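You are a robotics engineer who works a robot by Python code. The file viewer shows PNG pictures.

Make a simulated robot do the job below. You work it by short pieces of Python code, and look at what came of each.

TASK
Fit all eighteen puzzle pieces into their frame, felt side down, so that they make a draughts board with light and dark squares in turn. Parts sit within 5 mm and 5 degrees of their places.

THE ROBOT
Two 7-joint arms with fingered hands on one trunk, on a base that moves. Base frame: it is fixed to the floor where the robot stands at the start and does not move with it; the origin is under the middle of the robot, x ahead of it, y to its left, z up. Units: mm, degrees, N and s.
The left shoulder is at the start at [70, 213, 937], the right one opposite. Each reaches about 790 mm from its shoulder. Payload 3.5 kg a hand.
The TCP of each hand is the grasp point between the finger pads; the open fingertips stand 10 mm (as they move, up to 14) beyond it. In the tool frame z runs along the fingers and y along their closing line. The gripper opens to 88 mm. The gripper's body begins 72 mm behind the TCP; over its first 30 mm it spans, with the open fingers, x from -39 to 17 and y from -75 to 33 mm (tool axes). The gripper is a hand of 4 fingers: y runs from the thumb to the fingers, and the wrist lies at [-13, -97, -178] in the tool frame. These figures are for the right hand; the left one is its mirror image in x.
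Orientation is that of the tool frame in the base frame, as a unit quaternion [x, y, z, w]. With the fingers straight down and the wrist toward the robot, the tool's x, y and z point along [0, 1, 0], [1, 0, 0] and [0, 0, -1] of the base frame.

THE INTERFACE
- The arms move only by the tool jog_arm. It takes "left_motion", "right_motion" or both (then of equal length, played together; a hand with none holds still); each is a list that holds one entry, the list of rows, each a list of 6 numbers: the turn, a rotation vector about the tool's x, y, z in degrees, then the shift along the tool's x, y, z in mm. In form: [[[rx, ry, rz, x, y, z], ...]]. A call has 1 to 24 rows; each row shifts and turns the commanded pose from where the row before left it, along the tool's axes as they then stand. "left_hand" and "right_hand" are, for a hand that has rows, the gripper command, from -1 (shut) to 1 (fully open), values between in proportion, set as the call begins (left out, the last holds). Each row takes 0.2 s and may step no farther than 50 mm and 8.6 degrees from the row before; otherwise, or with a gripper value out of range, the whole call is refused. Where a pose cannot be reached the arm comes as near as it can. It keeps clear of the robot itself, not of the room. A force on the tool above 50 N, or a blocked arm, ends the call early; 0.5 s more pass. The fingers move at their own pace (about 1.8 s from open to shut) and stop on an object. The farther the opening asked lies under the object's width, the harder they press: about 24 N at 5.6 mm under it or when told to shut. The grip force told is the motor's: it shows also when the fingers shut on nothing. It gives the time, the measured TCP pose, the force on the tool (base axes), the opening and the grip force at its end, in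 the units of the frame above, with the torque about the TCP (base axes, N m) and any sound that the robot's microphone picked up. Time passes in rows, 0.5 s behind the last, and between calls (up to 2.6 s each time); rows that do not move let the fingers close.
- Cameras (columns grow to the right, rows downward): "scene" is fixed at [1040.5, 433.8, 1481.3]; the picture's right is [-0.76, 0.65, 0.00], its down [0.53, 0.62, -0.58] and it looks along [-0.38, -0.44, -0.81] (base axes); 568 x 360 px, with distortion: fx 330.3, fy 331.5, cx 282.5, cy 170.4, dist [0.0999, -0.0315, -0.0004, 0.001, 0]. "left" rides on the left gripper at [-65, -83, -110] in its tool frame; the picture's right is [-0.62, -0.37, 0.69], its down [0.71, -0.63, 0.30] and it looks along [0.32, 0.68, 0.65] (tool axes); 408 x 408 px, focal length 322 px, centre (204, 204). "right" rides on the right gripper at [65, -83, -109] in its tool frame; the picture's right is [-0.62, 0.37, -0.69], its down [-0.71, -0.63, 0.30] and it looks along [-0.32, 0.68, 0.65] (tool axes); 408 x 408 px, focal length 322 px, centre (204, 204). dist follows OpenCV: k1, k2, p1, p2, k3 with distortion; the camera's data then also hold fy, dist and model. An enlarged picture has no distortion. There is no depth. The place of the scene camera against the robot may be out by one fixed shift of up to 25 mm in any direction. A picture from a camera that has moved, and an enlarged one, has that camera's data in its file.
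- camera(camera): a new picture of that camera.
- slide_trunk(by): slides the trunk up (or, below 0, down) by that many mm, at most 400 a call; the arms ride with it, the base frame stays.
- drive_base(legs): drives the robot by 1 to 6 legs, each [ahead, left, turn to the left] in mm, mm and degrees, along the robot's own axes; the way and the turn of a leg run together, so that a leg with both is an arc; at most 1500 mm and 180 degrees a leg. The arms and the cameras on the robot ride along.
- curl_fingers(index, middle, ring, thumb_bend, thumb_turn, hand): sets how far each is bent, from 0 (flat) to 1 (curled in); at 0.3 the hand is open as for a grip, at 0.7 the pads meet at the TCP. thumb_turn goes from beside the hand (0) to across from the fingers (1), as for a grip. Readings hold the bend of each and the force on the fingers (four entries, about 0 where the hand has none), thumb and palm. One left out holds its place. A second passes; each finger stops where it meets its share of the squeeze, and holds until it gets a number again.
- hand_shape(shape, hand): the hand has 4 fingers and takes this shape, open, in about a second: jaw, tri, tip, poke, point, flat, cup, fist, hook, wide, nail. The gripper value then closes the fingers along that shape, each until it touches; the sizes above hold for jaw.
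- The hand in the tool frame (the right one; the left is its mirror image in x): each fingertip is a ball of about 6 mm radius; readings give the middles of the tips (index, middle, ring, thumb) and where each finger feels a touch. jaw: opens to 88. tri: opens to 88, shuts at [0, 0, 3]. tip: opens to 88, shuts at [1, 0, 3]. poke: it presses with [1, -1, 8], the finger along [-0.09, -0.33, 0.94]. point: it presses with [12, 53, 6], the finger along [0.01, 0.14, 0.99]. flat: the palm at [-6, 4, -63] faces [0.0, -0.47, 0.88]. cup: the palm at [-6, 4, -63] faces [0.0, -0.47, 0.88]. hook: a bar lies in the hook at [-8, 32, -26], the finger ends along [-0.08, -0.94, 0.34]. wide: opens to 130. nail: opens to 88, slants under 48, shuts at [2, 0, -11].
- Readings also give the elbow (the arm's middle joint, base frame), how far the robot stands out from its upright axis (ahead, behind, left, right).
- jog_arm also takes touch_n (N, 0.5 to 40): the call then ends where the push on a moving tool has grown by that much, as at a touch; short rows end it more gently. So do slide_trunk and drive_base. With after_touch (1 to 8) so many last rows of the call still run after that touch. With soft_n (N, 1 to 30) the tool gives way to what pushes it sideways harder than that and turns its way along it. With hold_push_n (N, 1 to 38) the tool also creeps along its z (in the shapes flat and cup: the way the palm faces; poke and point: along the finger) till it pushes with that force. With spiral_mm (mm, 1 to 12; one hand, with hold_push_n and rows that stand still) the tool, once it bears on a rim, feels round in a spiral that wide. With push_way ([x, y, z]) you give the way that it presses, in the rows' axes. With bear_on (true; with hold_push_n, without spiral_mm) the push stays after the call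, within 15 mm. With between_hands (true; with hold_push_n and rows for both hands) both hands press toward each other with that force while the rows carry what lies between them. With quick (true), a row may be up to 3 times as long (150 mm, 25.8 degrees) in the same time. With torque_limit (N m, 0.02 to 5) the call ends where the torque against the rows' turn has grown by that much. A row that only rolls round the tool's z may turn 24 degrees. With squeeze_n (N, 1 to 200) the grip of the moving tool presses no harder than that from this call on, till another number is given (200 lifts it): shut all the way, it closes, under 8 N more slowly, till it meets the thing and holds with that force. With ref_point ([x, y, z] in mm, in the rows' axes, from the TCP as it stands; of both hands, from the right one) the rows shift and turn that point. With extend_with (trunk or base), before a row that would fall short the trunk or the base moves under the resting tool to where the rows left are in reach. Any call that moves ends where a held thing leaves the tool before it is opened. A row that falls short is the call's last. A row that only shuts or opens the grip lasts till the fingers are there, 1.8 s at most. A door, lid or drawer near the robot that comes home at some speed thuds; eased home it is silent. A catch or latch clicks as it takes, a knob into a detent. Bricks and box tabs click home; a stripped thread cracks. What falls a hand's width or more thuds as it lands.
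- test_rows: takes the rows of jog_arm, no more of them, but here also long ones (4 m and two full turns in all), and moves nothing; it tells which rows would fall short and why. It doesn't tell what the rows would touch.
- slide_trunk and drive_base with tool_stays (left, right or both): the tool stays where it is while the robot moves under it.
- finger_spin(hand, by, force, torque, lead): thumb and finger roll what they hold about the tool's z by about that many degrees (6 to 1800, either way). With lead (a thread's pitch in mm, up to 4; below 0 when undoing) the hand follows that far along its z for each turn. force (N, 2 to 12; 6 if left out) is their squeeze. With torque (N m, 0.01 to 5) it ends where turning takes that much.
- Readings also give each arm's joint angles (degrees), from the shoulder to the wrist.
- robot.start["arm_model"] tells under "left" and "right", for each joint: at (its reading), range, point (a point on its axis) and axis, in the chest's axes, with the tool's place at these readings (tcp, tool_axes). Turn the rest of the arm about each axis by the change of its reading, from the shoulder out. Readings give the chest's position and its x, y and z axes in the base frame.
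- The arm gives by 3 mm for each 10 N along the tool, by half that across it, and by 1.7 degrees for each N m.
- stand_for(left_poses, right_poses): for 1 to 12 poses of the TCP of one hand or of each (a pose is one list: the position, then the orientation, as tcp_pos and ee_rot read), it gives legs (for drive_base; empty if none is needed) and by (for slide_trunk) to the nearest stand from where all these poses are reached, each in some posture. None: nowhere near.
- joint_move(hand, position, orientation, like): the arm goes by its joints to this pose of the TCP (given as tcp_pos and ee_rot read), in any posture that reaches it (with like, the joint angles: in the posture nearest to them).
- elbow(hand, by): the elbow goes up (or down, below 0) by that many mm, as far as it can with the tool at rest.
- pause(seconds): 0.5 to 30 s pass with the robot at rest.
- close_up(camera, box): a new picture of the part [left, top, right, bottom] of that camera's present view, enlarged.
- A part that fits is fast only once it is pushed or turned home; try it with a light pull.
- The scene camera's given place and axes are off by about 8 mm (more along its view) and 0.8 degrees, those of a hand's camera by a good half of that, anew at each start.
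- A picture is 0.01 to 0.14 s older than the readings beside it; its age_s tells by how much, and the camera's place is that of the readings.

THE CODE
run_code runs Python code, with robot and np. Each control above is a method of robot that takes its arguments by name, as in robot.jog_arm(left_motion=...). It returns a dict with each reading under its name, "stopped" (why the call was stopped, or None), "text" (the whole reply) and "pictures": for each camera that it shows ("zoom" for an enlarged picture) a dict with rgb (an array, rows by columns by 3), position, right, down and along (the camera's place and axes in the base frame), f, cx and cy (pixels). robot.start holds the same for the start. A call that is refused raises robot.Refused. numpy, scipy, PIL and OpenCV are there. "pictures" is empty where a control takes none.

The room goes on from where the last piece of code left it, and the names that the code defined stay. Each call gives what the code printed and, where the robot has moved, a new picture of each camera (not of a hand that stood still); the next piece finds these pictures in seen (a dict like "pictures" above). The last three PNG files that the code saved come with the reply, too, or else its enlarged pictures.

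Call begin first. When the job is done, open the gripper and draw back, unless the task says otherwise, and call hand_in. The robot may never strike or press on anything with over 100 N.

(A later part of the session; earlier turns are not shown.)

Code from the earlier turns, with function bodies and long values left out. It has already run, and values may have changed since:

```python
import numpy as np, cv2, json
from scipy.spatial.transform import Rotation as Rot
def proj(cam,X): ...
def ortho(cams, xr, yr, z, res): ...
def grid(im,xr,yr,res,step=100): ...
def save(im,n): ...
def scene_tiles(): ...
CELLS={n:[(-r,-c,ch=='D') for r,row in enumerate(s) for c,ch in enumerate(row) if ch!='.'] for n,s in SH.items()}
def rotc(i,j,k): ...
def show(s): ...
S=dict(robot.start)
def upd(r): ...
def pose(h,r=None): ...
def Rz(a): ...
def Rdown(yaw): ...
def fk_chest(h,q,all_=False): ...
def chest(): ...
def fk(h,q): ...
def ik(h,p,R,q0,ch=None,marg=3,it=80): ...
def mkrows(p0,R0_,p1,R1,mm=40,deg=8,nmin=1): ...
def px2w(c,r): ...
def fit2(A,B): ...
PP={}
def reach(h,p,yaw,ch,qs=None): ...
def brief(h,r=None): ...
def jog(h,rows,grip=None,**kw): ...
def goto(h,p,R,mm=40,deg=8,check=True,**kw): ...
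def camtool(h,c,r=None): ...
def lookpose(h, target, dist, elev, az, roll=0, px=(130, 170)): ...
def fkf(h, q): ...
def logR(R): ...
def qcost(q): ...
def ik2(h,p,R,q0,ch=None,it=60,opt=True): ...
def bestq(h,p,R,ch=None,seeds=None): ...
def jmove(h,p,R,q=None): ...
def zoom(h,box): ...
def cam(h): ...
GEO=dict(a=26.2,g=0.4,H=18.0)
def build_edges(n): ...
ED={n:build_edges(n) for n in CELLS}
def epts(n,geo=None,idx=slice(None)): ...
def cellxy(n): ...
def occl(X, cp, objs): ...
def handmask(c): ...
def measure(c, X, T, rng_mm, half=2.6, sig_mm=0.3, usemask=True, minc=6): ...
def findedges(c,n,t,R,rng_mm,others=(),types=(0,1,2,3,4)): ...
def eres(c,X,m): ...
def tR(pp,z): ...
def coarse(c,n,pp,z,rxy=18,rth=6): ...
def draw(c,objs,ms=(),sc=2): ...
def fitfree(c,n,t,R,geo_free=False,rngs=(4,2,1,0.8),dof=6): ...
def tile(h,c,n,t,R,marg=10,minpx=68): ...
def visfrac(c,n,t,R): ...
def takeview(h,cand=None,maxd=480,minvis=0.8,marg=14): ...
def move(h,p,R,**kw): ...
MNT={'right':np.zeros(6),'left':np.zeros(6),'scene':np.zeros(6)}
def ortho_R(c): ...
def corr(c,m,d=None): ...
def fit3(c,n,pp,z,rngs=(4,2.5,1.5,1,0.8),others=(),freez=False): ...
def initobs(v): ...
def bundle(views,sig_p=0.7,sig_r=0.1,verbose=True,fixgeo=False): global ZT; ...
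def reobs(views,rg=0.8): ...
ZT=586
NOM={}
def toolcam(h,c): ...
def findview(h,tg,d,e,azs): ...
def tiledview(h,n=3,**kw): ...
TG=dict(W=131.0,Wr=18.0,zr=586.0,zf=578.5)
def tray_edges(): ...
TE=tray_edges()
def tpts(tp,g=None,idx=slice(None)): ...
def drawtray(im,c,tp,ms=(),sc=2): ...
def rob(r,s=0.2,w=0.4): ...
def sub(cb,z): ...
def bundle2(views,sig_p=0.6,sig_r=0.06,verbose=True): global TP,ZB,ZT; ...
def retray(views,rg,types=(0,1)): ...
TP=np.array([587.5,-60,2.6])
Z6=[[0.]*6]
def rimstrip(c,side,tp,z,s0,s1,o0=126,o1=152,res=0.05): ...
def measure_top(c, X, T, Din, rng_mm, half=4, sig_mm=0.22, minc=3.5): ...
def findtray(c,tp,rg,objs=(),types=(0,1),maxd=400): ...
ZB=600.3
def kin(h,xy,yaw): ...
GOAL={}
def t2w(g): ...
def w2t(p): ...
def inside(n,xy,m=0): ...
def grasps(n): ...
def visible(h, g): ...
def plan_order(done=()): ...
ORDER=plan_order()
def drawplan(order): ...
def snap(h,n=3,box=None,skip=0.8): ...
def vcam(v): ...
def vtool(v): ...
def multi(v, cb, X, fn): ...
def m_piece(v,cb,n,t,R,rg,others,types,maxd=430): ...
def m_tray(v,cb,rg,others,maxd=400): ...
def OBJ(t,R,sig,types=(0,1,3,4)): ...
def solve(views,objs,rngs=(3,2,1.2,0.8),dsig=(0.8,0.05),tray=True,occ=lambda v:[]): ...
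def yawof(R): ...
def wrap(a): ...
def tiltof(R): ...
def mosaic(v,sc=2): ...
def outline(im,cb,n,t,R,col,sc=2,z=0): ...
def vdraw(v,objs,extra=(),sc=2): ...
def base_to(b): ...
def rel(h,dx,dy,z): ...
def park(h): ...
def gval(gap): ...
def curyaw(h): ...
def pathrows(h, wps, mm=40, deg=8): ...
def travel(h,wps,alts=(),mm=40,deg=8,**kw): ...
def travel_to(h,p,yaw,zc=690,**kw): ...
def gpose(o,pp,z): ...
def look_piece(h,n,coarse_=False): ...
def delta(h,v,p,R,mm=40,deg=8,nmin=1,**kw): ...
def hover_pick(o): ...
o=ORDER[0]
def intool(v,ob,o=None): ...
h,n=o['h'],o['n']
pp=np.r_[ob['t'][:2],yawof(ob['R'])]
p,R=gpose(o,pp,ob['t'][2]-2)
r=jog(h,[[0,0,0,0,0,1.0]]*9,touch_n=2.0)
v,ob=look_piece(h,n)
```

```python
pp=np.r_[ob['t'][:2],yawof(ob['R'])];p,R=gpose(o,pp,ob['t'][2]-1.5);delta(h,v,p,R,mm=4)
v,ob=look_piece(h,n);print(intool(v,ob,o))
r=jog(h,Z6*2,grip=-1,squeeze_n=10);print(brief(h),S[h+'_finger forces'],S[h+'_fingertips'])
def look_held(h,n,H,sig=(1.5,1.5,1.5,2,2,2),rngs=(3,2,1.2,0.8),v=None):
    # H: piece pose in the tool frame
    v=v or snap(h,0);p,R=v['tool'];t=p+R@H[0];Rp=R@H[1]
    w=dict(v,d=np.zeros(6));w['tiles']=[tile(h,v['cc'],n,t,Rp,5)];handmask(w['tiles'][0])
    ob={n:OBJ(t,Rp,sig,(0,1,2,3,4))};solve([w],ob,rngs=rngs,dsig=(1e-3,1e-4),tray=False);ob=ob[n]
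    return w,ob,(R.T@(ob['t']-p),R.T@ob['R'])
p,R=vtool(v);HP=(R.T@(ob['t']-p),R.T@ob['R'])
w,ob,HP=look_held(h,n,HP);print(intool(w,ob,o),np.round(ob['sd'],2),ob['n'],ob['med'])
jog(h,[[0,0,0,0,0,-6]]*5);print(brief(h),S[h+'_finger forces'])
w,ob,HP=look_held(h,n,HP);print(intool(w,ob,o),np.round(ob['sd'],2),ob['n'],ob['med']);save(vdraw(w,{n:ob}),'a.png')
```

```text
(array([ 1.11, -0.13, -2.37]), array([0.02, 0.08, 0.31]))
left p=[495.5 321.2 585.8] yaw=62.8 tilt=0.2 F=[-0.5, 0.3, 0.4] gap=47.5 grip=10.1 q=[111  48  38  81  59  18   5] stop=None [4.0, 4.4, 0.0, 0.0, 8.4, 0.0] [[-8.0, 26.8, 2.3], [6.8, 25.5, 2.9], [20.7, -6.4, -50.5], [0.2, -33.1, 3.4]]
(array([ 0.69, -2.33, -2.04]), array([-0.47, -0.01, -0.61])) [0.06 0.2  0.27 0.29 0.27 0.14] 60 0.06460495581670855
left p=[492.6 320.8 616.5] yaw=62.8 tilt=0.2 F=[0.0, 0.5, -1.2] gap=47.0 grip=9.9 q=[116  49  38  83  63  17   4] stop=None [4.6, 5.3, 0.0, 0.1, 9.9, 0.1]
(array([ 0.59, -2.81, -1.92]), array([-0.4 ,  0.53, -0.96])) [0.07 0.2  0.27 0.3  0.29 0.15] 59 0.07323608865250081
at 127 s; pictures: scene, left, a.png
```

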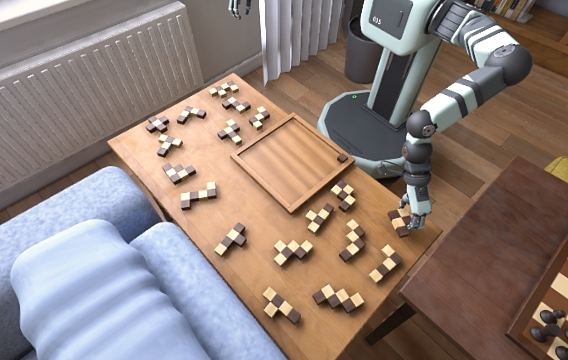

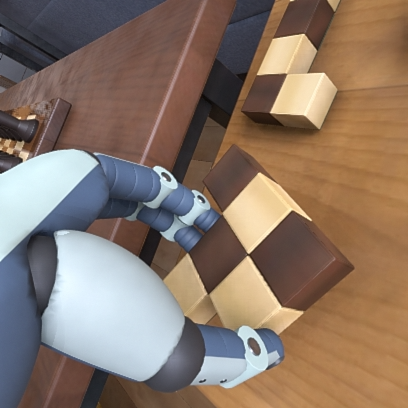

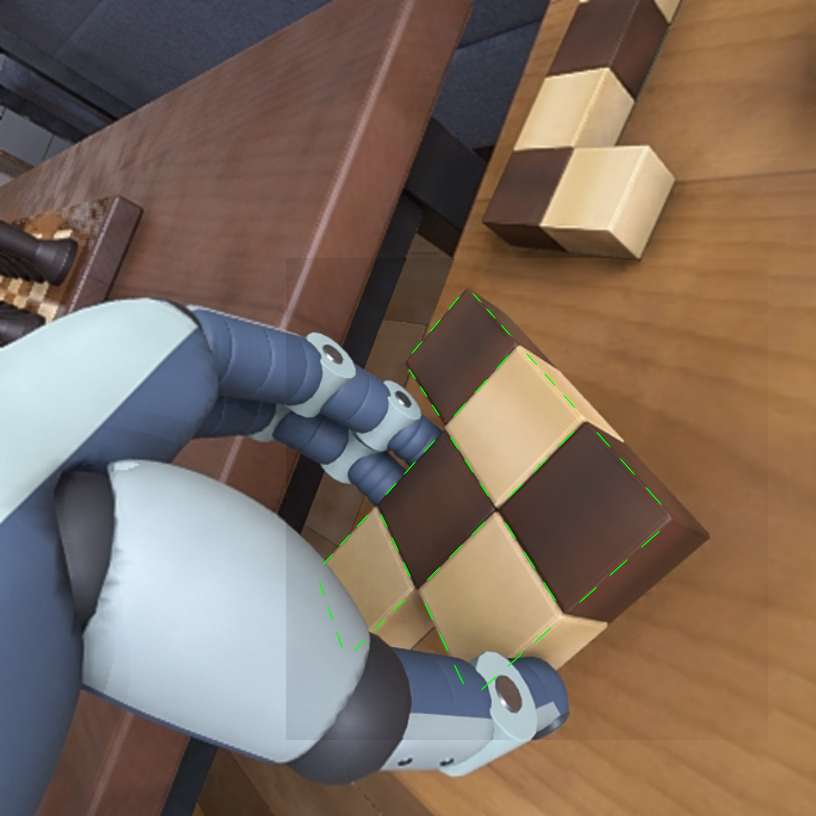

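```python
jog(h,[[0,0,0,0,0,6]]*4)
for sq in(6,4):
    jog(h,Z6*3,grip=-1,squeeze_n=sq);w,ob,HP=look_held(h,n,HP);print(sq,intool(w,ob,o),S[h+'_finger forces'],S[h+'_finger_gap'],S[h+'_grasp_force'])
upd(robot.pause(seconds=3));w,ob,HP=look_held(h,n,HP);print(intool(w,ob,o),S[h+'_finger forces'])
```

```text
6 (array([ 0.37, -2.89, -1.94]), array([-0.05,  1.22, -0.68])) [2.9, 3.0, 0.0, 0.0, 5.8, 0.0] 46.7 5.5
4 (array([ 0.38, -3.06, -2.45]), array([ 0.19,  1.93, -0.75])) [1.7, 2.3, 0.0, 0.0, 4.0, 0.0] 46.4 4.0
(array([ 0.14, -3.21, -2.44]), array([ 0.09,  2.21, -1.21])) [1.8, 2.1, 0.0, 0.1, 3.9, 0.1]
at 134 s; pictures: scene, left, 465_zoom.png, 468_zoom.png, 471_zoom.png
```

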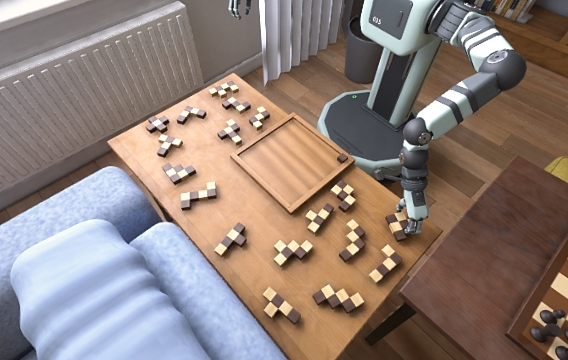

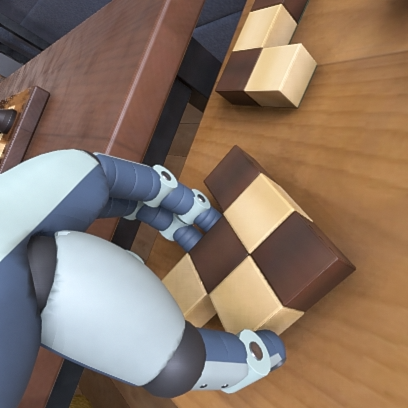

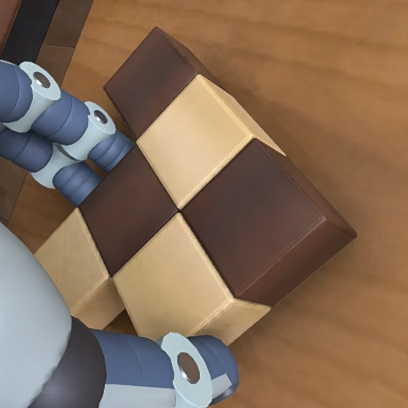

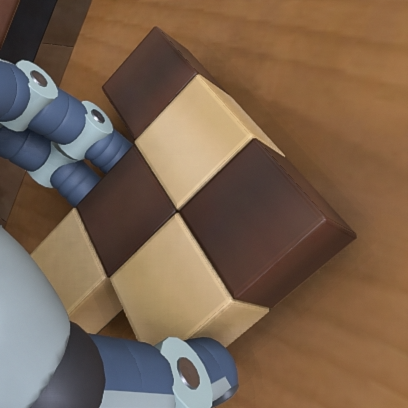

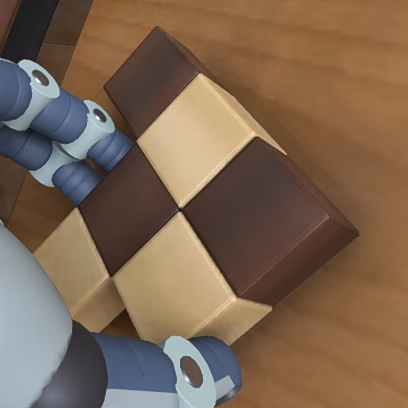

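```python
jog(h,Z6*3,grip=-1,squeeze_n=12);w,ob,HP=look_held(h,n,HP);print(intool(w,ob,o),S[h+'_finger forces'],S[h+'_finger_gap'],np.round(ob['t'],1))
r=jog(h,[[0,0,0,0,0,1.0]]*9,touch_n=2.0);print(r['stopped'],S[h+'_ft_force'])
w,ob,HP=look_held(h,n,HP);print(intool(w,ob,o),np.round(ob['t'],1))
zA=zoom(h,[240,0,360,120])
jog(h,Z6*3,grip=gval(59));print(brief(h),S[h+'_fingertips'])
w,ob,HP=look_held(h,n,HP);print(intool(w,ob,o),np.round(ob['t'],1))
zB=zoom(h,[240,0,360,120]);print(cv2.phaseCorrelate(zA['rgb'].mean(2),zB['rgb'].mean(2)))
jog(h,Z6*3,grip=-1,squeeze_n=12)
w,ob,HP=look_held(h,n,HP);print(intool(w,ob,o),np.round(ob['t'],1),S[h+'_finger forces'])
```

```text
(array([ 0.65, -2.71, -1.99]), array([ 0.32,  1.6 , -0.82])) [5.7, 6.3, 0.1, 0.1, 12.1, 0.0] 44.9 [506.3 321.3 592.8]
stopped in row 9 (left hand): the force on the tool changed by as much as was asked; the commanded pose now lies on the row's line, as far along as the tool got [-0.7, -1.0, -0.1]
(array([ 0.74, -2.85, -1.96]), array([ 0.12, -0.05, -0.59])) [506.5 321.8 587.7]
left p=[492.6 320.8 586.1] yaw=62.8 tilt=0.1 F=[-0.6, -0.5, -0.7] gap=62.2 grip=0.0 q=[112  48  37  81  59  18   5] stop=None [[-7.0, 36.4, 3.2], [7.1, 35.7, 3.7], [20.5, -6.0, -47.4], [0.5, -37.8, 2.6]]
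(array([ 0.86, -3.05, -2.13]), array([-0.15, -0.03, -0.69])) [506.3 321.4 587.5]
((-3.1286189576949823, -0.7987415851396236), 0.6569263779483899)
(array([ 0.43, -1.33, -2.39]), array([-0.44,  0.1 ,  0.34])) [507.5 322.6 587.7] [4.9, 5.4, 0.0, 0.0, 10.4, 0.1]
at 140 s; pictures: scene, left, 482_zoom.png, 483_zoom.png, 486_zoom.png
```

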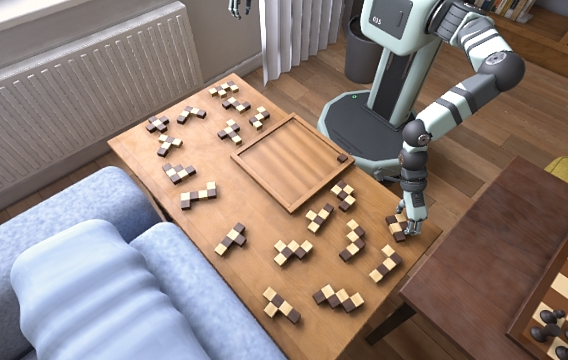

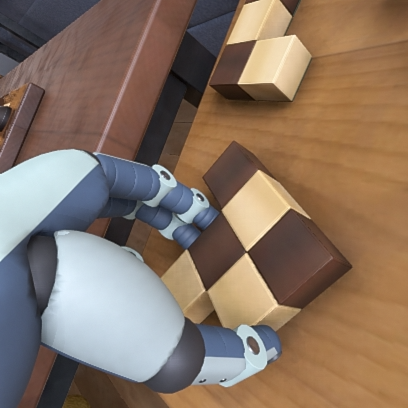

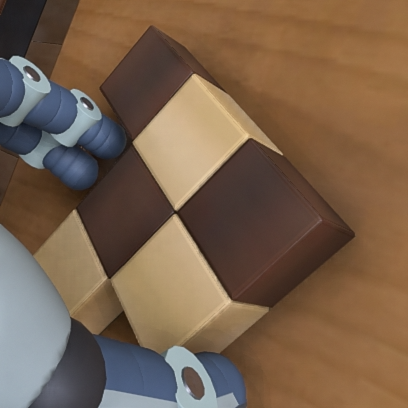

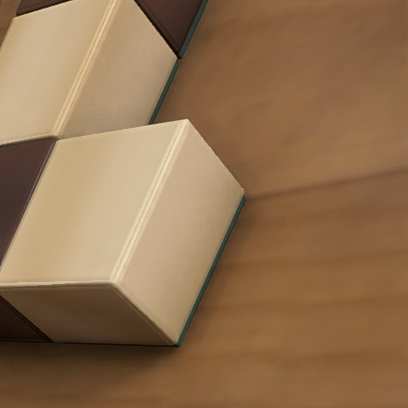

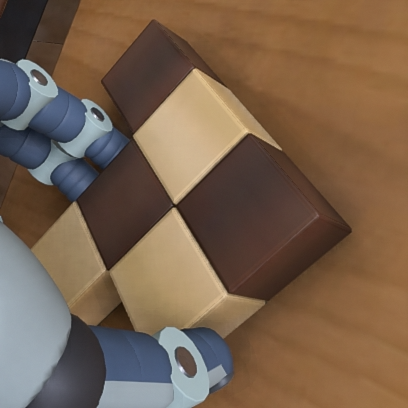

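```python
MAP={'#':t2w(GOAL['#'])}
def mapobjs(sig=0.15,free=()):
    return {k:OBJ(*tR(pp,ZB),([2,2,1.5,1.5,1.5,2] if k in free else [sig,sig,.05,.02,.02,sig])) for k,pp in MAP.items()}
def goalw(o): return t2w(GOAL[o['n']]+[0,0,o['sym']]+o.get('adj',0))
def look_place(o,rngs=(3,2,1.2,0.8),hr=(2,1.2,0.8)):
    global HP
    h,n=o['h'],o['n'];v=snap(h,3);w,ob,HP=look_held(h,n,HP,sig=(.7,.7,.5,1,1,1),rngs=hr,v=v)
    def held(v): p,R=vtool(v);return [(n,p+R@HP[0],R@HP[1])]
    objs=mapobjs();st=solve([v],objs,rngs=rngs,occ=held);_,t,R=held(v)[0];G=goalw(o)
    e=np.r_[Rz(TP[2])[:2,:2].T@(t[:2]-G[:2]),t[2]-ZB,wrap(yawof(R)-G[2])];tl=Rz(TP[2]).T@np.degrees(logR(R@Rz(yawof(R)).T))
    Cw=np.c_[cellxy(n),np.zeros(len(CELLS[n]))];worst=np.abs(((Cw@R.T+t)-(Cw@Rz(G[2]).T+np.r_[G[:2],0]))[:,:2]@Rz(TP[2])[:2,:2]).max()
    v.update(e=e,tl=tl,worst=worst,objs=objs,held=(t,R),hob=ob,st=st)
    print(f" err xy {e[0]:.2f} {e[1]:.2f} z {e[2]:.1f} yaw {e[3]:.2f} tilt {tl[0]:.1f} {tl[1]:.1f} worst {worst:.2f} | held {ob['n']} {ob['med']:.2f} | d {np.round(v['d'][:3],1)} sd {np.round(v['sd'][:3],2)} tray {st['tray']} pcs {sum(x['inl'] for x in objs.values())}/{sum(x['n'] for x in objs.values())} F {S[h+'_ft_force']}")
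    return v
def aim(o,v,dz,mm=10,level=True,**kw):
    G=goalw(o);t,R=v['held']
    Rp=Rz(G[2]) if level else Rz(G[2]-yawof(R))@R
    Rt=Rp@HP[1].T;p=np.r_[G[:2],ZB+dz]-Rt@HP[0]
    return delta(o['h'],v,p,Rt,mm=mm,**kw)
def pdraw(o,v):
    G=goalw(o);return vdraw(v,v['objs'],[(o['n'],*v['held'],(255,0,255),0),(o['n'],*tR(G,ZB),(0,128,255),-GEO['H'])])
def carry(o,dz=30):
    h=o['h'];p0=pose(h)[0];travel(h,[(np.r_[p0[:2],625],curyaw(h))],mm=10);travel(h,[(np.r_[p0[:2],680],curyaw(h))],mm=25)
    base_to(o['b2']);G=goalw(o);Rt=Rz(G[2])@HP[1].T;p=np.r_[G[:2],ZB+dz]-Rt@HP[0]
    y=np.degrees(np.arctan2(Rt[1,1],Rt[0,1]));travel_to(h,p,o['yq']+wrap(y-o['yq']),zc=680,mm=25,deg=7);print(brief(h))
carry(o);v=look_place(o,hr=(3,2,1.2,0.8));save(pdraw(o,v),'a.png');print(intool(v,dict(t=v['held'][0],R=v['held'][1]),o))
```

```text
left p=[479.2  25.9 628.3] yaw=3.1 tilt=0.3 F=[-0.5, 0.0, -0.4] gap=45.9 grip=12.1 q=[121  47  42 116  44  25 -27] stop=None
 err xy -1.00 -1.52 z 30.3 yaw 0.27 tilt 1.6 -0.3 worst 1.62 | held 62 0.07 | d [1.1 0.  0.1] sd [0.27 0.37 0.33] tray (50, 0.1) pcs 0/0 F [-0.5, 0.0, -0.4]
(array([ 0.2 , -1.69, -2.43]), array([-0.17,  1.58,  0.05]))
at 147 s; pictures: scene, right, left, a.png
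```

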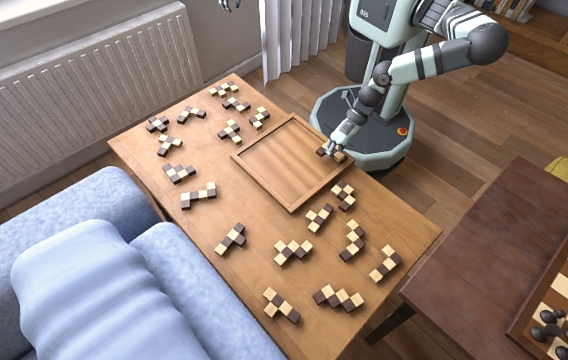

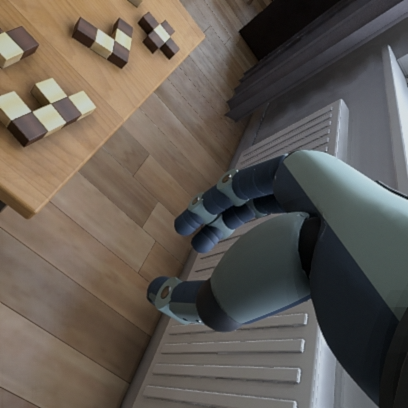

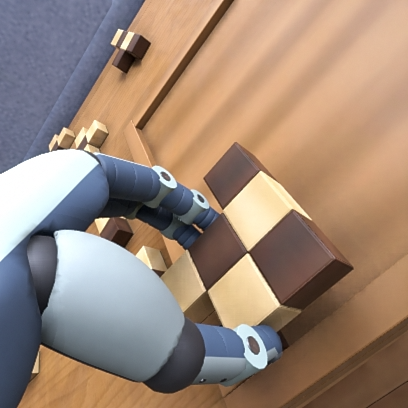

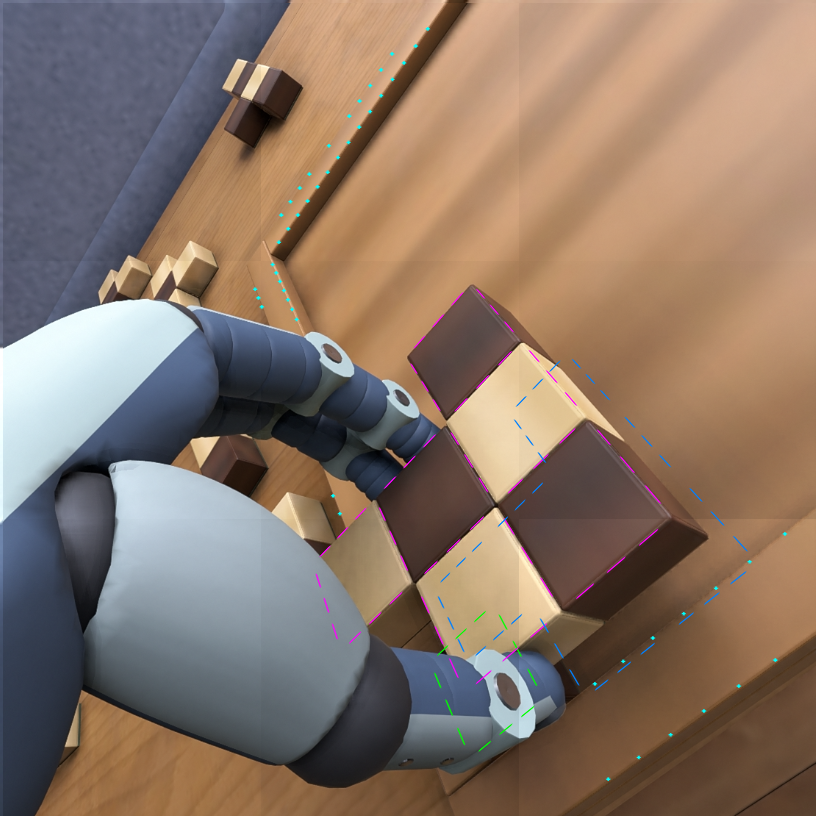

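```python
for dz in(20,20,20,20):
    aim(o,v,dz,level=False);v=look_place(o)
for k in range(2):
    upd(robot.pause(seconds=1.0));v=look_place(o)
```

```text
err xy -0.06 0.85 z 18.9 yaw 0.30 tilt 1.6 -0.4 worst 1.01 | held 62 0.07 | d [ 1.1 -0.1 -0.6] sd [0.22 0.38 0.32] tray (52, 0.15) pcs 0/0 F [0.4, -0.5, 0.0]
 err xy -0.04 -0.74 z 19.1 yaw -0.21 tilt 1.6 -0.4 worst 0.85 | held 62 0.06 | d [ 0.5  0.3 -0.3] sd [0.21 0.37 0.32] tray (52, 0.13) pcs 0/0 F [-0.2, -0.3, -0.6]
 err xy -0.24 -0.54 z 20.7 yaw -0.22 tilt 1.7 -0.3 worst 0.65 | held 63 0.07 | d [ 1.   0.2 -0. ] sd [0.22 0.37 0.32] tray (52, 0.13) pcs 0/0 F [0.5, -0.1, -0.4]
 err xy 0.41 0.94 z 20.0 yaw 0.21 tilt 1.7 -0.4 worst 1.05 | held 63 0.07 | d [ 0.9 -0.  -0.4] sd [0.22 0.38 0.32] tray (51, 0.15) pcs 0/0 F [-0.3, -0.1, -0.9]
 err xy 0.55 1.20 z 20.0 yaw 0.61 tilt 0.7 -0.1 worst 1.52 | held 61 0.08 | d [ 0.8 -0.  -0.3] sd [0.21 0.38 0.32] tray (49, 0.15) pcs 0/0 F [-0.2, 0.0, -0.3]
 err xy 0.55 1.35 z 20.1 yaw -0.30 tilt 0.5 0.5 worst 1.46 | held 63 0.06 | d [ 0.8 -0.  -0.3] sd [0.22 0.38 0.32] tray (51, 0.18) pcs 0/0 F [0.2, 0.4, 0.4]
at 151 s; pictures: scene, left, 576_zoom.png, 577_zoom.png, 578_zoom.png
```

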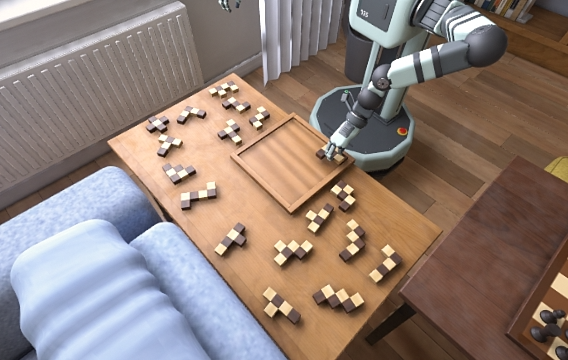

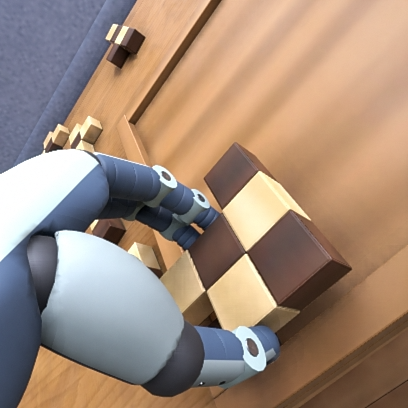

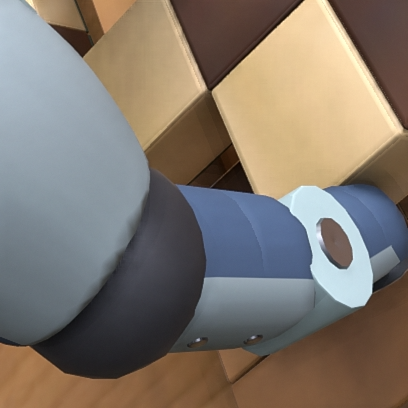

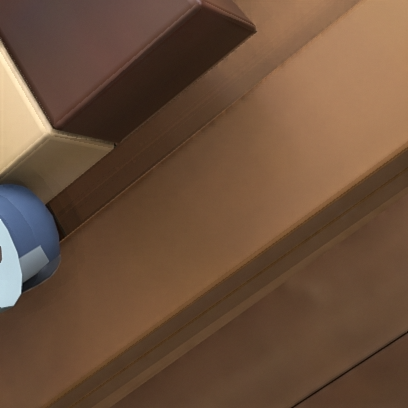

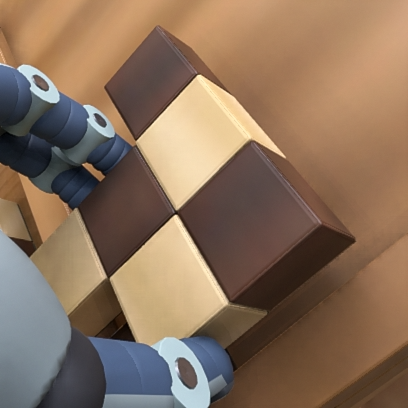

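```python
def rep(v):
    a,b=intool(v,dict(t=v['held'][0],R=v['held'][1]),o);print('    inhand',a,b,'tool',np.round(vtool(v)[0],2),S[h+'_finger forces'],S[h+'_finger_gap'],S['clock'])
rep(v)
for k in range(4):
    upd(robot.pause(seconds=0.5));v=look_place(o);rep(v)
for k in range(4):
    jog(h,Z6);v=look_place(o);rep(v)
```

```text
inhand [ 0.73 -1.32 -2.45] [0.64 0.47 0.51] tool [480.    29.14 618.07] [5.7, 5.6, 0.1, 0.0, 11.4, 0.0] 43.6 151.2
 err xy 0.54 1.33 z 20.2 yaw -0.30 tilt 0.4 0.5 worst 1.44 | held 61 0.06 | d [ 0.8 -0.  -0.3] sd [0.22 0.38 0.32] tray (52, 0.17) pcs 0/0 F [-0.6, 0.1, 0.2]
    inhand [ 0.72 -1.34 -2.48] [0.69 0.45 0.51] tool [480.01  29.14 618.07] [5.7, 5.6, 0.1, 0.0, 11.4, 0.1] 43.6 151.7
 err xy 0.51 1.30 z 20.2 yaw -0.32 tilt 0.4 0.5 worst 1.43 | held 61 0.06 | d [ 0.8 -0.  -0.3] sd [0.22 0.38 0.32] tray (53, 0.18) pcs 0/0 F [-0.4, 0.1, -0.9]
    inhand [ 0.7  -1.35 -2.49] [0.69 0.44 0.54] tool [480.    29.13 618.07] [5.7, 5.7, 0.0, 0.0, 11.4, 0.0] 43.6 152.2
 err xy 0.38 1.09 z 20.2 yaw -0.80 tilt 0.5 0.5 worst 1.40 | held 63 0.06 | d [ 0.8  0.  -0.3] sd [0.22 0.38 0.32] tray (54, 0.21) pcs 0/0 F [0.6, -0.1, -0.7]
    inhand [ 0.47 -1.39 -2.48] [0.67 0.51 1.02] tool [480.    29.23 618.09] [5.4, 6.0, 0.0, 0.0, 11.4, 0.1] 43.5 152.7
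 err xy 0.37 0.96 z 20.1 yaw -0.77 tilt 0.5 0.5 worst 1.26 | held 63 0.06 | d [ 0.8  0.  -0.3] sd [0.22 0.38 0.32] tray (51, 0.15) pcs 0/0 F [-0.4, 0.3, 0.4]
    inhand [ 0.46 -1.4  -2.47] [0.67 0.49 0.99] tool [480.    29.1  618.05] [5.5, 5.8, 0.0, 0.0, 11.4, 0.0] 43.5 153.2
 err xy 0.55 0.94 z 20.1 yaw 0.45 tilt 0.6 0.4 worst 1.18 | held 61 0.07 | d [ 0.8  0.  -0.3] sd [0.21 0.38 0.32] tray (51, 0.16) pcs 0/0 F [-0.7, -0.6, -0.9]
    inhand [ 0.26 -1.46 -2.45] [ 0.56  0.6  -0.24] tool [479.99  29.09 618.07] [5.6, 5.5, 0.1, 0.0, 11.2, 0.1] 43.6 153.6
 err xy 0.59 0.98 z 20.2 yaw 0.47 tilt 0.6 0.4 worst 1.23 | held 62 0.06 | d [ 0.8 -0.  -0.3] sd [0.21 0.38 0.32] tray (50, 0.17) pcs 0/0 F [-0.3, 0.0, -0.7]
    inhand [ 0.25 -1.45 -2.48] [ 0.57  0.63 -0.26] tool [480.01  29.13 618.09] [5.6, 5.5, 0.1, 0.1, 11.2, 0.1] 43.6 153.8
 err xy 0.57 0.93 z 20.1 yaw 0.47 tilt 0.6 0.4 worst 1.19 | held 62 0.06 | d [ 0.8  0.  -0.3] sd [0.21 0.38 0.32] tray (51, 0.15) pcs 0/0 F [0.6, -0.4, -0.9]
    inhand [ 0.25 -1.45 -2.48] [ 0.57  0.63 -0.26] tool [479.99  29.09 618.05] [5.7, 5.5, 0.1, 0.0, 11.2, 0.0] 43.6 154.1
 err xy 0.57 0.93 z 20.1 yaw 0.47 tilt 0.6 0.4 worst 1.19 | held 62 0.06 | d [ 0.8  0.  -0.3] sd [0.21 0.38 0.32] tray (51, 0.15) pcs 0/0 F [-0.5, 0.4, -0.2]
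    inhand [ 0.25 -1.45 -2.48] [ 0.57  0.64 -0.25] tool [479.99  29.09 618.07] [5.8, 5.4, 0.0, 0.0, 11.1, 0.0] 43.6 154.4
at 154 s; pictures: scene, 673_zoom.png, 674_zoom.png, 675_zoom.png
```

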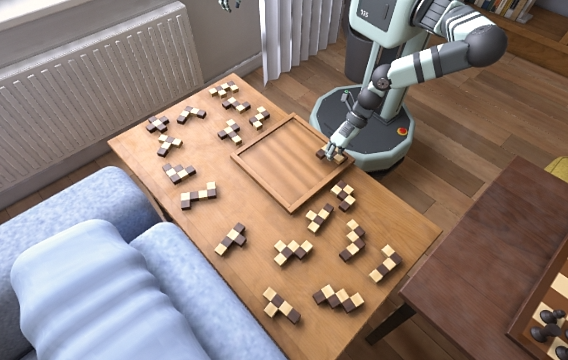

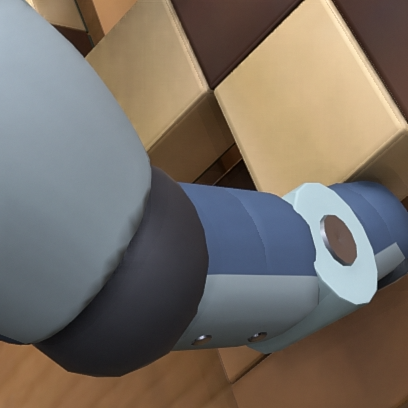

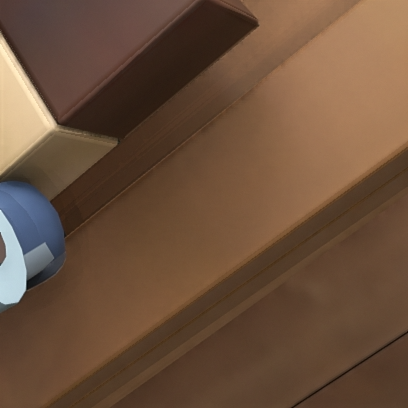

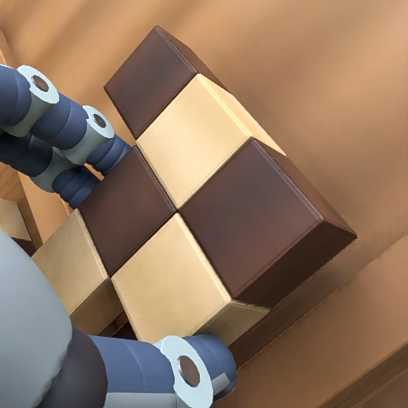

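```python
import io,contextlib
def quiet(f,*a,**k):
    with contextlib.redirect_stdout(io.StringIO()): return f(*a,**k)
print(S[h+'_fingertips'])
p0,Rr=vtool(v);cum=np.zeros(3)
for st in [(.5,0,0)]*3+[(-.5,0,0)]*4+[(0,.5,0)]*2+[(0,-.5,0)]*3+[(0,0,-2)]*2+[(0,0,2)]*2:
    jog(h,[[0,0,0,*st]]);cum+=st;v=quiet(look_place,o,rngs=(2,1.2,0.8));p,R=vtool(v)
    print(st,'cmd',cum,'got',np.round(Rr.T@(p-p0),2),'diff',np.round(Rr.T@(p-p0)-cum,2),'rot',np.round(np.degrees(logR(Rr.T@R)),2),'piece',np.round(intool(v,dict(t=v['held'][0],R=v['held'][1]),o)[1],1),S[h+'_finger_gap'])
```

```text
[[-7.3, 27.2, 3.5], [7.8, 26.9, 3.3], [20.8, -3.7, -55.0], [-1.5, -32.3, 1.9]]
(0.5, 0, 0) cmd [0.5 0.  0. ] got [-0.1  -0.01  0.52] diff [-0.6  -0.01  0.52] rot [ 0.03  0.06 -0.12] piece [ 0.6  0.6 -0.3] 43.6
(0.5, 0, 0) cmd [1. 0. 0.] got [ 0.25 -0.06  0.07] diff [-0.75 -0.06  0.07] rot [ 0.03  0.06 -0.11] piece [ 0.6  0.6 -0.3] 43.6
(0.5, 0, 0) cmd [1.5 0.  0. ] got [1.62 0.46 0.13] diff [0.12 0.46 0.13] rot [-0.03  0.06 -0.04] piece [ 0.6  0.6 -0.3] 43.6
(-0.5, 0, 0) cmd [1. 0. 0.] got [ 1.18 -0.25  0.38] diff [ 0.18 -0.25  0.38] rot [ 0.02  0.11 -0.04] piece [ 0.6  0.6 -0.3] 43.6
(-0.5, 0, 0) cmd [0.5 0.  0. ] got [ 0.85  0.21 -0.03] diff [ 0.35  0.21 -0.03] rot [ 0.1   0.1  -0.03] piece [0.6 0.7 0.3] 43.6
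(-0.5, 0, 0) cmd [0. 0. 0.] got [ 0.86 -0.02  0.1 ] diff [ 0.86 -0.02  0.1 ] rot [ 0.11  0.1  -0.04] piece [0.6 0.7 0.3] 43.6
(-0.5, 0, 0) cmd [-0.5  0.   0. ] got [ 0.11  0.29 -0.17] diff [ 0.61  0.29 -0.17] rot [ 0.05  0.07 -0.08] piece [0.6 0.7 0.3] 43.6
(0, 0.5, 0) cmd [-0.5  0.5  0. ] got [ 0.79  1.01 -0.1 ] diff [ 1.29  0.51 -0.1 ] rot [ 0.03  0.06 -0.01] piece [0.6 0.7 0.3] 43.6
(0, 0.5, 0) cmd [-0.5  1.   0. ] got [0.54 1.87 0.22] diff [1.04 0.87 0.22] rot [ 0.08  0.06 -0.03] piece [0.6 0.7 0.4] 43.6
(0, -0.5, 0) cmd [-0.5  0.5  0. ] got [-0.    1.11  0.18] diff [0.5  0.61 0.18] rot [ 0.09  0.02 -0.  ] piece [0.6 0.7 0.4] 43.6
(0, -0.5, 0) cmd [-0.5  0.   0. ] got [-0.72  0.32 -0.31] diff [-0.22  0.32 -0.31] rot [ 0.12  0.08 -0.03] piece [0.6 0.7 0.3] 43.6
(0, -0.5, 0) cmd [-0.5 -0.5  0. ] got [ 0.03 -0.55 -0.64] diff [ 0.53 -0.05 -0.64] rot [ 0.06  0.08 -0.  ] piece [0.6 0.8 0.4] 43.6
(0, 0, -2) cmd [-0.5 -0.5 -2. ] got [-0.19 -0.23 -1.66] diff [0.31 0.27 0.34] rot [-0.01  0.02 -0.07] piece [0.6 0.7 0.3] 43.6
(0, 0, -2) cmd [-0.5 -0.5 -4. ] got [ 0.31  0.31 -3.52] diff [0.81 0.81 0.48] rot [-0.03  0.08  0.01] piece [ 0.5  0.8 -0.2] 43.6
(0, 0, 2) cmd [-0.5 -0.5 -2. ] got [-0.68 -0.59 -2.16] diff [-0.18 -0.09 -0.16] rot [ 0.09  0.   -0.08] piece [ 0.5  0.8 -0.7] 44.0
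(0, 0, 2) cmd [-0.5 -0.5  0. ] got [ 0.   -0.47 -0.05] diff [ 0.5   0.03 -0.05] rot [ 0.03  0.06 -0.08] piece [ 0.5  0.8 -0.7] 44.0
at 162 s; pictures: scene, 866_zoom.png, 867_zoom.png, 868_zoom.png
```

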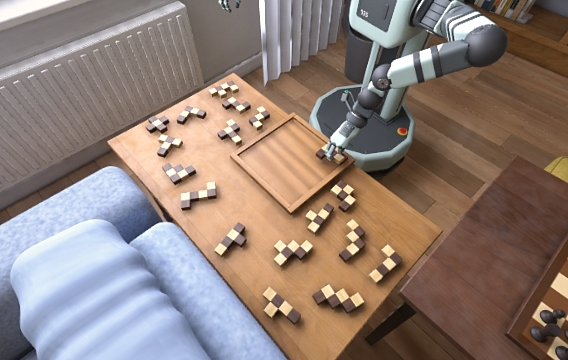

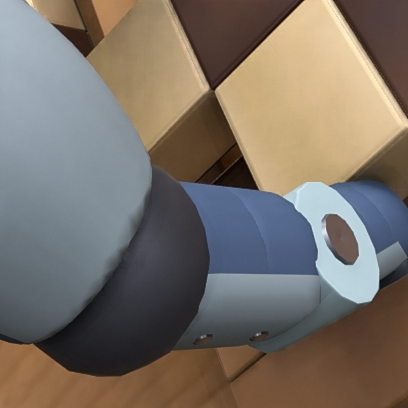

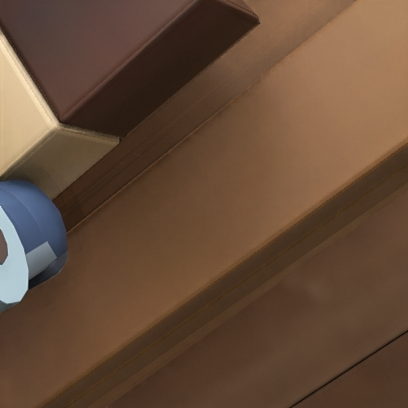

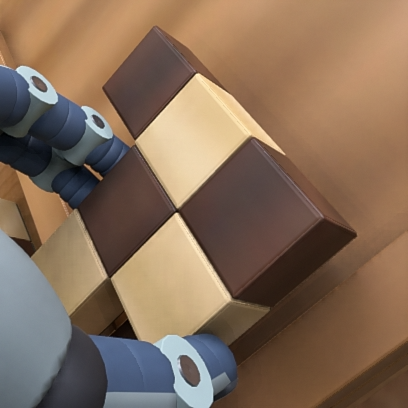

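```python
def step(o,v,dz_from,dz_to,gain,mm=3,gy=None,**kw):
    # move the held piece: take out gain*error and go from height dz_from to dz_to
    t,R=v['held'];e=v['e'];Q=Rz(TP[2]);gy=max(gain,0.6) if gy is None else gy
    sh=Q@np.r_[-gain*e[:2],0]+[0,0,(dz_to-dz_from)-gain*(e[2]-dz_from)]
    tl=np.r_[v['tl'][:2],0];gt=0.7 if np.linalg.norm(tl)>0.5 else 0
    dR=Rot.from_rotvec(np.radians(Q@(-gt*np.clip(tl,-3,3))+[0,0,-gy*e[3]])).as_matrix()
    p0,R0_=vtool(v);return delta(o['h'],v,t+sh+dR@(p0-t),dR@R0_,mm=mm,**kw)
def fine(o,v,dz,tol=0.4,tries=6,k0=3):
    for k in range(tries):
        if v['worst']<tol+0.03*k and abs(v['e'][2]-dz)<0.9: break
        step(o,v,dz,dz,1/(k0+0.5*k));v=look_place(o,rngs=(2,1.2,0.8))
    return v
def down(o,v,a,b,gain=0.3,mm=2):
    h=o['h'];tl0=v['tl'].copy();H0=HP;r=step(o,v,a,b,gain,mm=mm,touch_n=2.5)
    v=look_place(o,rngs=(2.5,1.5,0.8),hr=(3,2,1.2,0.8));ch=np.degrees(logR(H0[1].T@HP[1]));dzh=HP[0][2]-H0[0][2]
    v['bad']=bool(r['stopped']) or np.linalg.norm(ch[:2])>1.6 or abs(dzh)>0.8
    if v['bad']: print('  CONTACT?',r['stopped'],'in-hand turn',np.round(ch,1),'slip',round(dzh,2))
    return v
step(o,v,20,19,0.7);v=look_place(o)
step(o,v,19,19,0.5);v=look_place(o)
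v=down(o,v,19,12)
v=fine(o,v,12,tol=0.7,tries=2) if not v['bad'] else v
save(pdraw(o,v),'a.png')
```

```text
err xy 0.41 0.09 z 19.7 yaw -0.29 tilt 0.0 0.3 worst 0.58 | held 62 0.07 | d [ 1.4 -0.1  0.6] sd [0.22 0.37 0.32] tray (53, 0.17) pcs 0/0 F [-0.9, -0.6, -0.2]
 err xy -0.16 -0.64 z 19.0 yaw -0.29 tilt 0.1 0.3 worst 0.79 | held 62 0.06 | d [0.5 0.1 0.1] sd [0.21 0.37 0.32] tray (52, 0.12) pcs 0/0 F [0.3, -0.1, -0.8]
 err xy -0.36 0.05 z 12.3 yaw -0.12 tilt 0.0 0.3 worst 0.40 | held 63 0.07 | d [ 1.3  0.5 -0.5] sd [0.34 0.37 0.34] tray (53, 0.37) pcs 0/0 F [1.0, -1.1, -0.4]
at 164 s; pictures: scene, left, a.png
```

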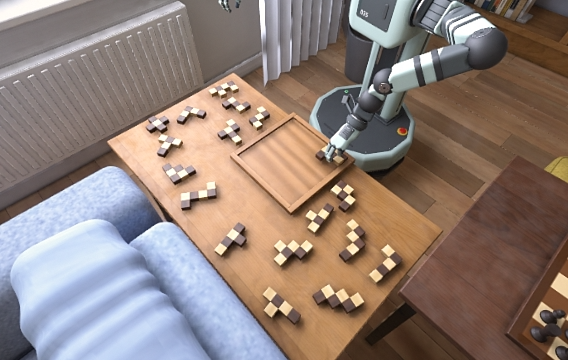

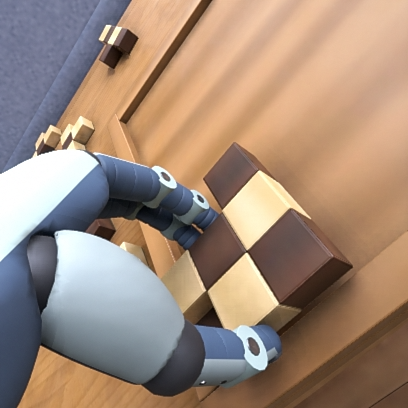

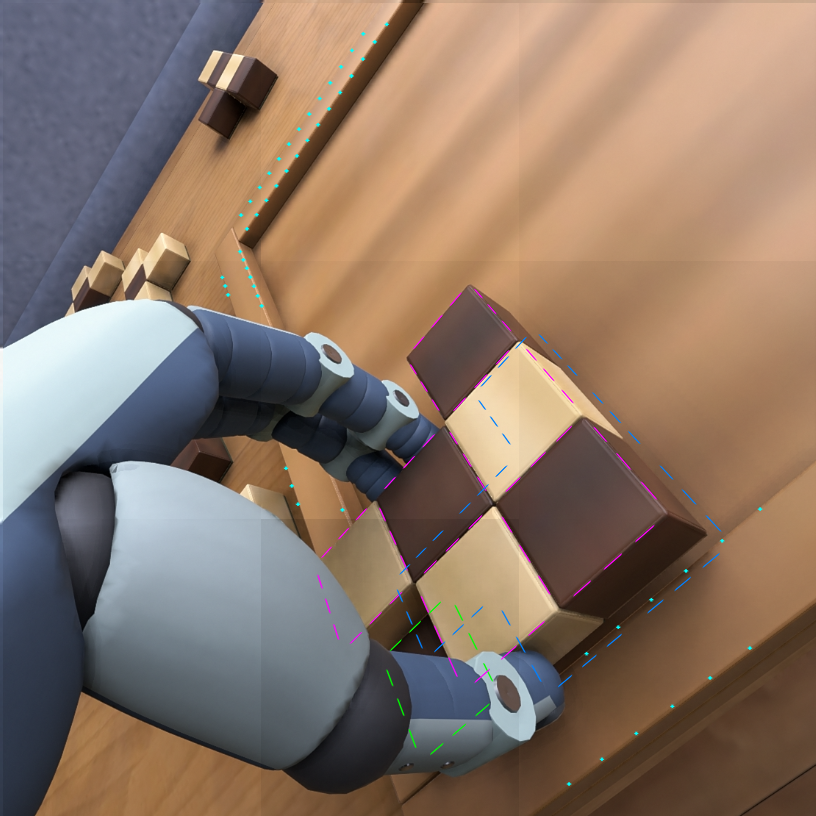

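```python
v=down(o,v,12,6)
if not v['bad']:
    v=down(o,v,6,3.2)
if not v['bad']:
    v=fine(o,v,3.2,tries=3)
save(pdraw(o,v),'a.png');print(S[h+'_finger forces'])
```

```text
err xy -0.02 -0.05 z 6.2 yaw 0.03 tilt 1.6 0.3 worst 0.07 | held 58 0.08 | d [ 0.9  0.5 -0.5] sd [0.26 0.35 0.32] tray (49, 0.14) pcs 0/0 F [0.4, -2.3, 1.1]
  CONTACT? None in-hand turn [ 0.   1.7 -0.3] slip 0.21
[5.4, 5.9, 0.0, 0.0, 11.2, 0.0]
at 166 s; pictures: scene, left, a.png
```

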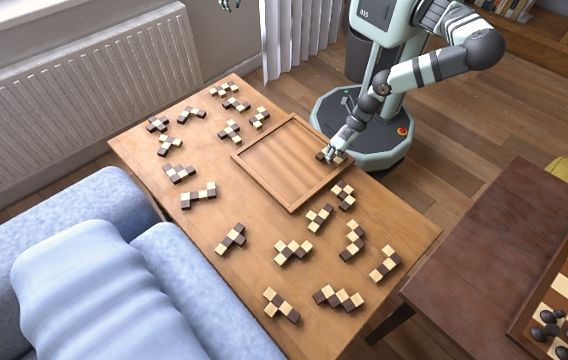

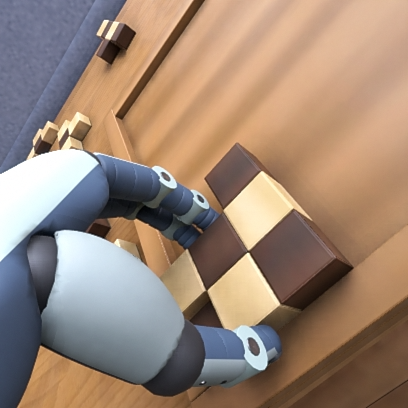

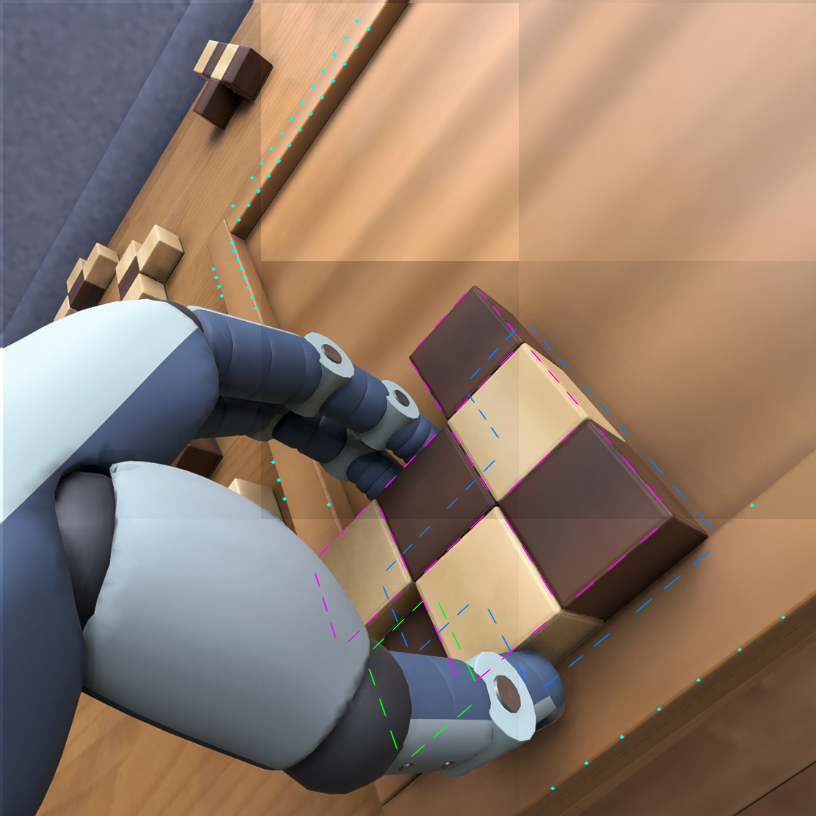

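```python
upd(robot.pause(seconds=0.6));print(S[h+'_ft_force'],S[h+'_moment'])
def shift(h,dw,**kw):
    R=pose(h)[1];n_=int(max(1,np.ceil(np.linalg.norm(dw)/kw.pop('mm',3))));return jog(h,[[0,0,0,*[float(x) for x in R.T@np.array(dw,float)/n_]]]*n_,**kw)
shift(h,Rz(TP[2])@[0,-0.8,0]);upd(robot.pause(seconds=0.6));v=look_place(o,rngs=(2,1.2,0.8));print(S[h+'_moment'])
```

```text
[0.4, -1.9, 0.0] [0.02, 0.01, 0.04]
 err xy 0.13 -0.20 z 6.7 yaw -0.44 tilt 0.4 0.5 worst 0.42 | held 57 0.05 | d [1.5 0.5 1.1] sd [0.26 0.35 0.31] tray (48, 0.09) pcs 0/0 F [1.1, 0.3, 0.2]
[0.02, -0.05, 0.01]
at 167 s; pictures: scene, 931_zoom.png, 932_zoom.png, 933_zoom.png
```

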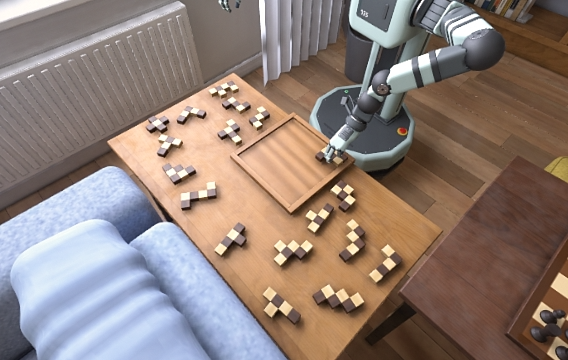

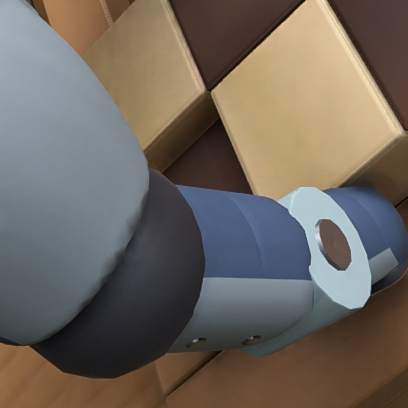

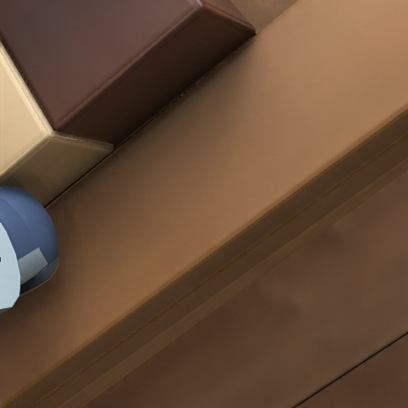

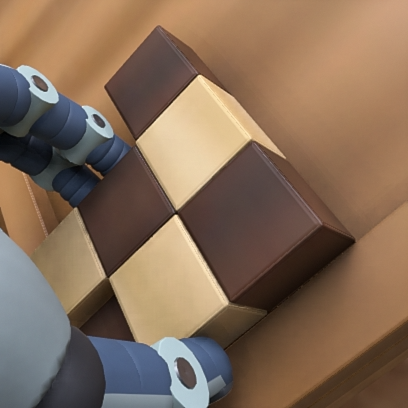

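```python
shift(h,Rz(TP[2])@[0.3,0,-3.3],mm=1.5,touch_n=3);upd(robot.pause(seconds=0.6));v=look_place(o,rngs=(2,1.2,0.8));print(S['stopped'])
def release(o,extra=7):
    h=o['h'];jog(h,Z6*2,grip=gval(o['w']*26-1+extra));print(' released',brief(h))
    shift(h,[0,0,8],mm=4);shift(h,[0,0,22],mm=11)
    MAP[o['n']]=goalw(o)
def survey(views,free,sig=0.3,show=None,rngs=(3,2,1.2,0.8)):
    objs=mapobjs(sig,free);objs['#']['sig'][:]=[.15,.15,.05,.02,.02,.1];st=solve(views,objs,rngs=rngs)
    for k,ob in objs.items():
        if k!='#' and ob['inl']>=12: MAP[k]=np.r_[ob['t'][:2],yawof(ob['R'])]
        if ob['n']>0:
            e=w2t(np.r_[ob['t'][:2],yawof(ob['R'])])-GOAL[k]-[0,0,SYM.get(k,0)]
            print(f"  {k}: dx {e[0]:.2f} dy {e[1]:.2f} dyaw {wrap(e[2]):.2f} dz {ob['t'][2]-ZB:.2f} tilt {tiltof(ob['R']):.1f} sd {ob['sd'][0]:.2f} {ob['sd'][1]:.2f} n {ob['inl']}/{ob['n']}")
    print('  tray',st['tray'],[np.round(v['d'][:3],1) for v in views]);return objs
SYM={}
release(o)
v1=snap(h);objs=survey([v1],['R']);save(vdraw(v1,objs),'a.png')
```

```text
err xy 0.00 -0.32 z 2.6 yaw -0.12 tilt -0.3 0.3 worst 0.38 | held 56 0.06 | d [ 0.9 -0.3 -0. ] sd [0.3  0.38 0.33] tray (50, 0.3) pcs 0/0 F [0.3, 0.6, -0.5]
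None
 released left p=[479.9  27.5 598.8] yaw=2.8 tilt=0.8 F=[-0.2, -0.6, 0.1] gap=59.5 grip=0.1 q=[117  47  41 114  39  27 -30] stop=None
  R: dx -0.15 dy -0.27 dyaw -0.08 dz -0.34 tilt 0.1 sd 0.33 0.30 n 51/52
  tray (49, 0.13) [array([ 1. , -0.3, -0.5])]
at 172 s; pictures: scene, left, a.png
```

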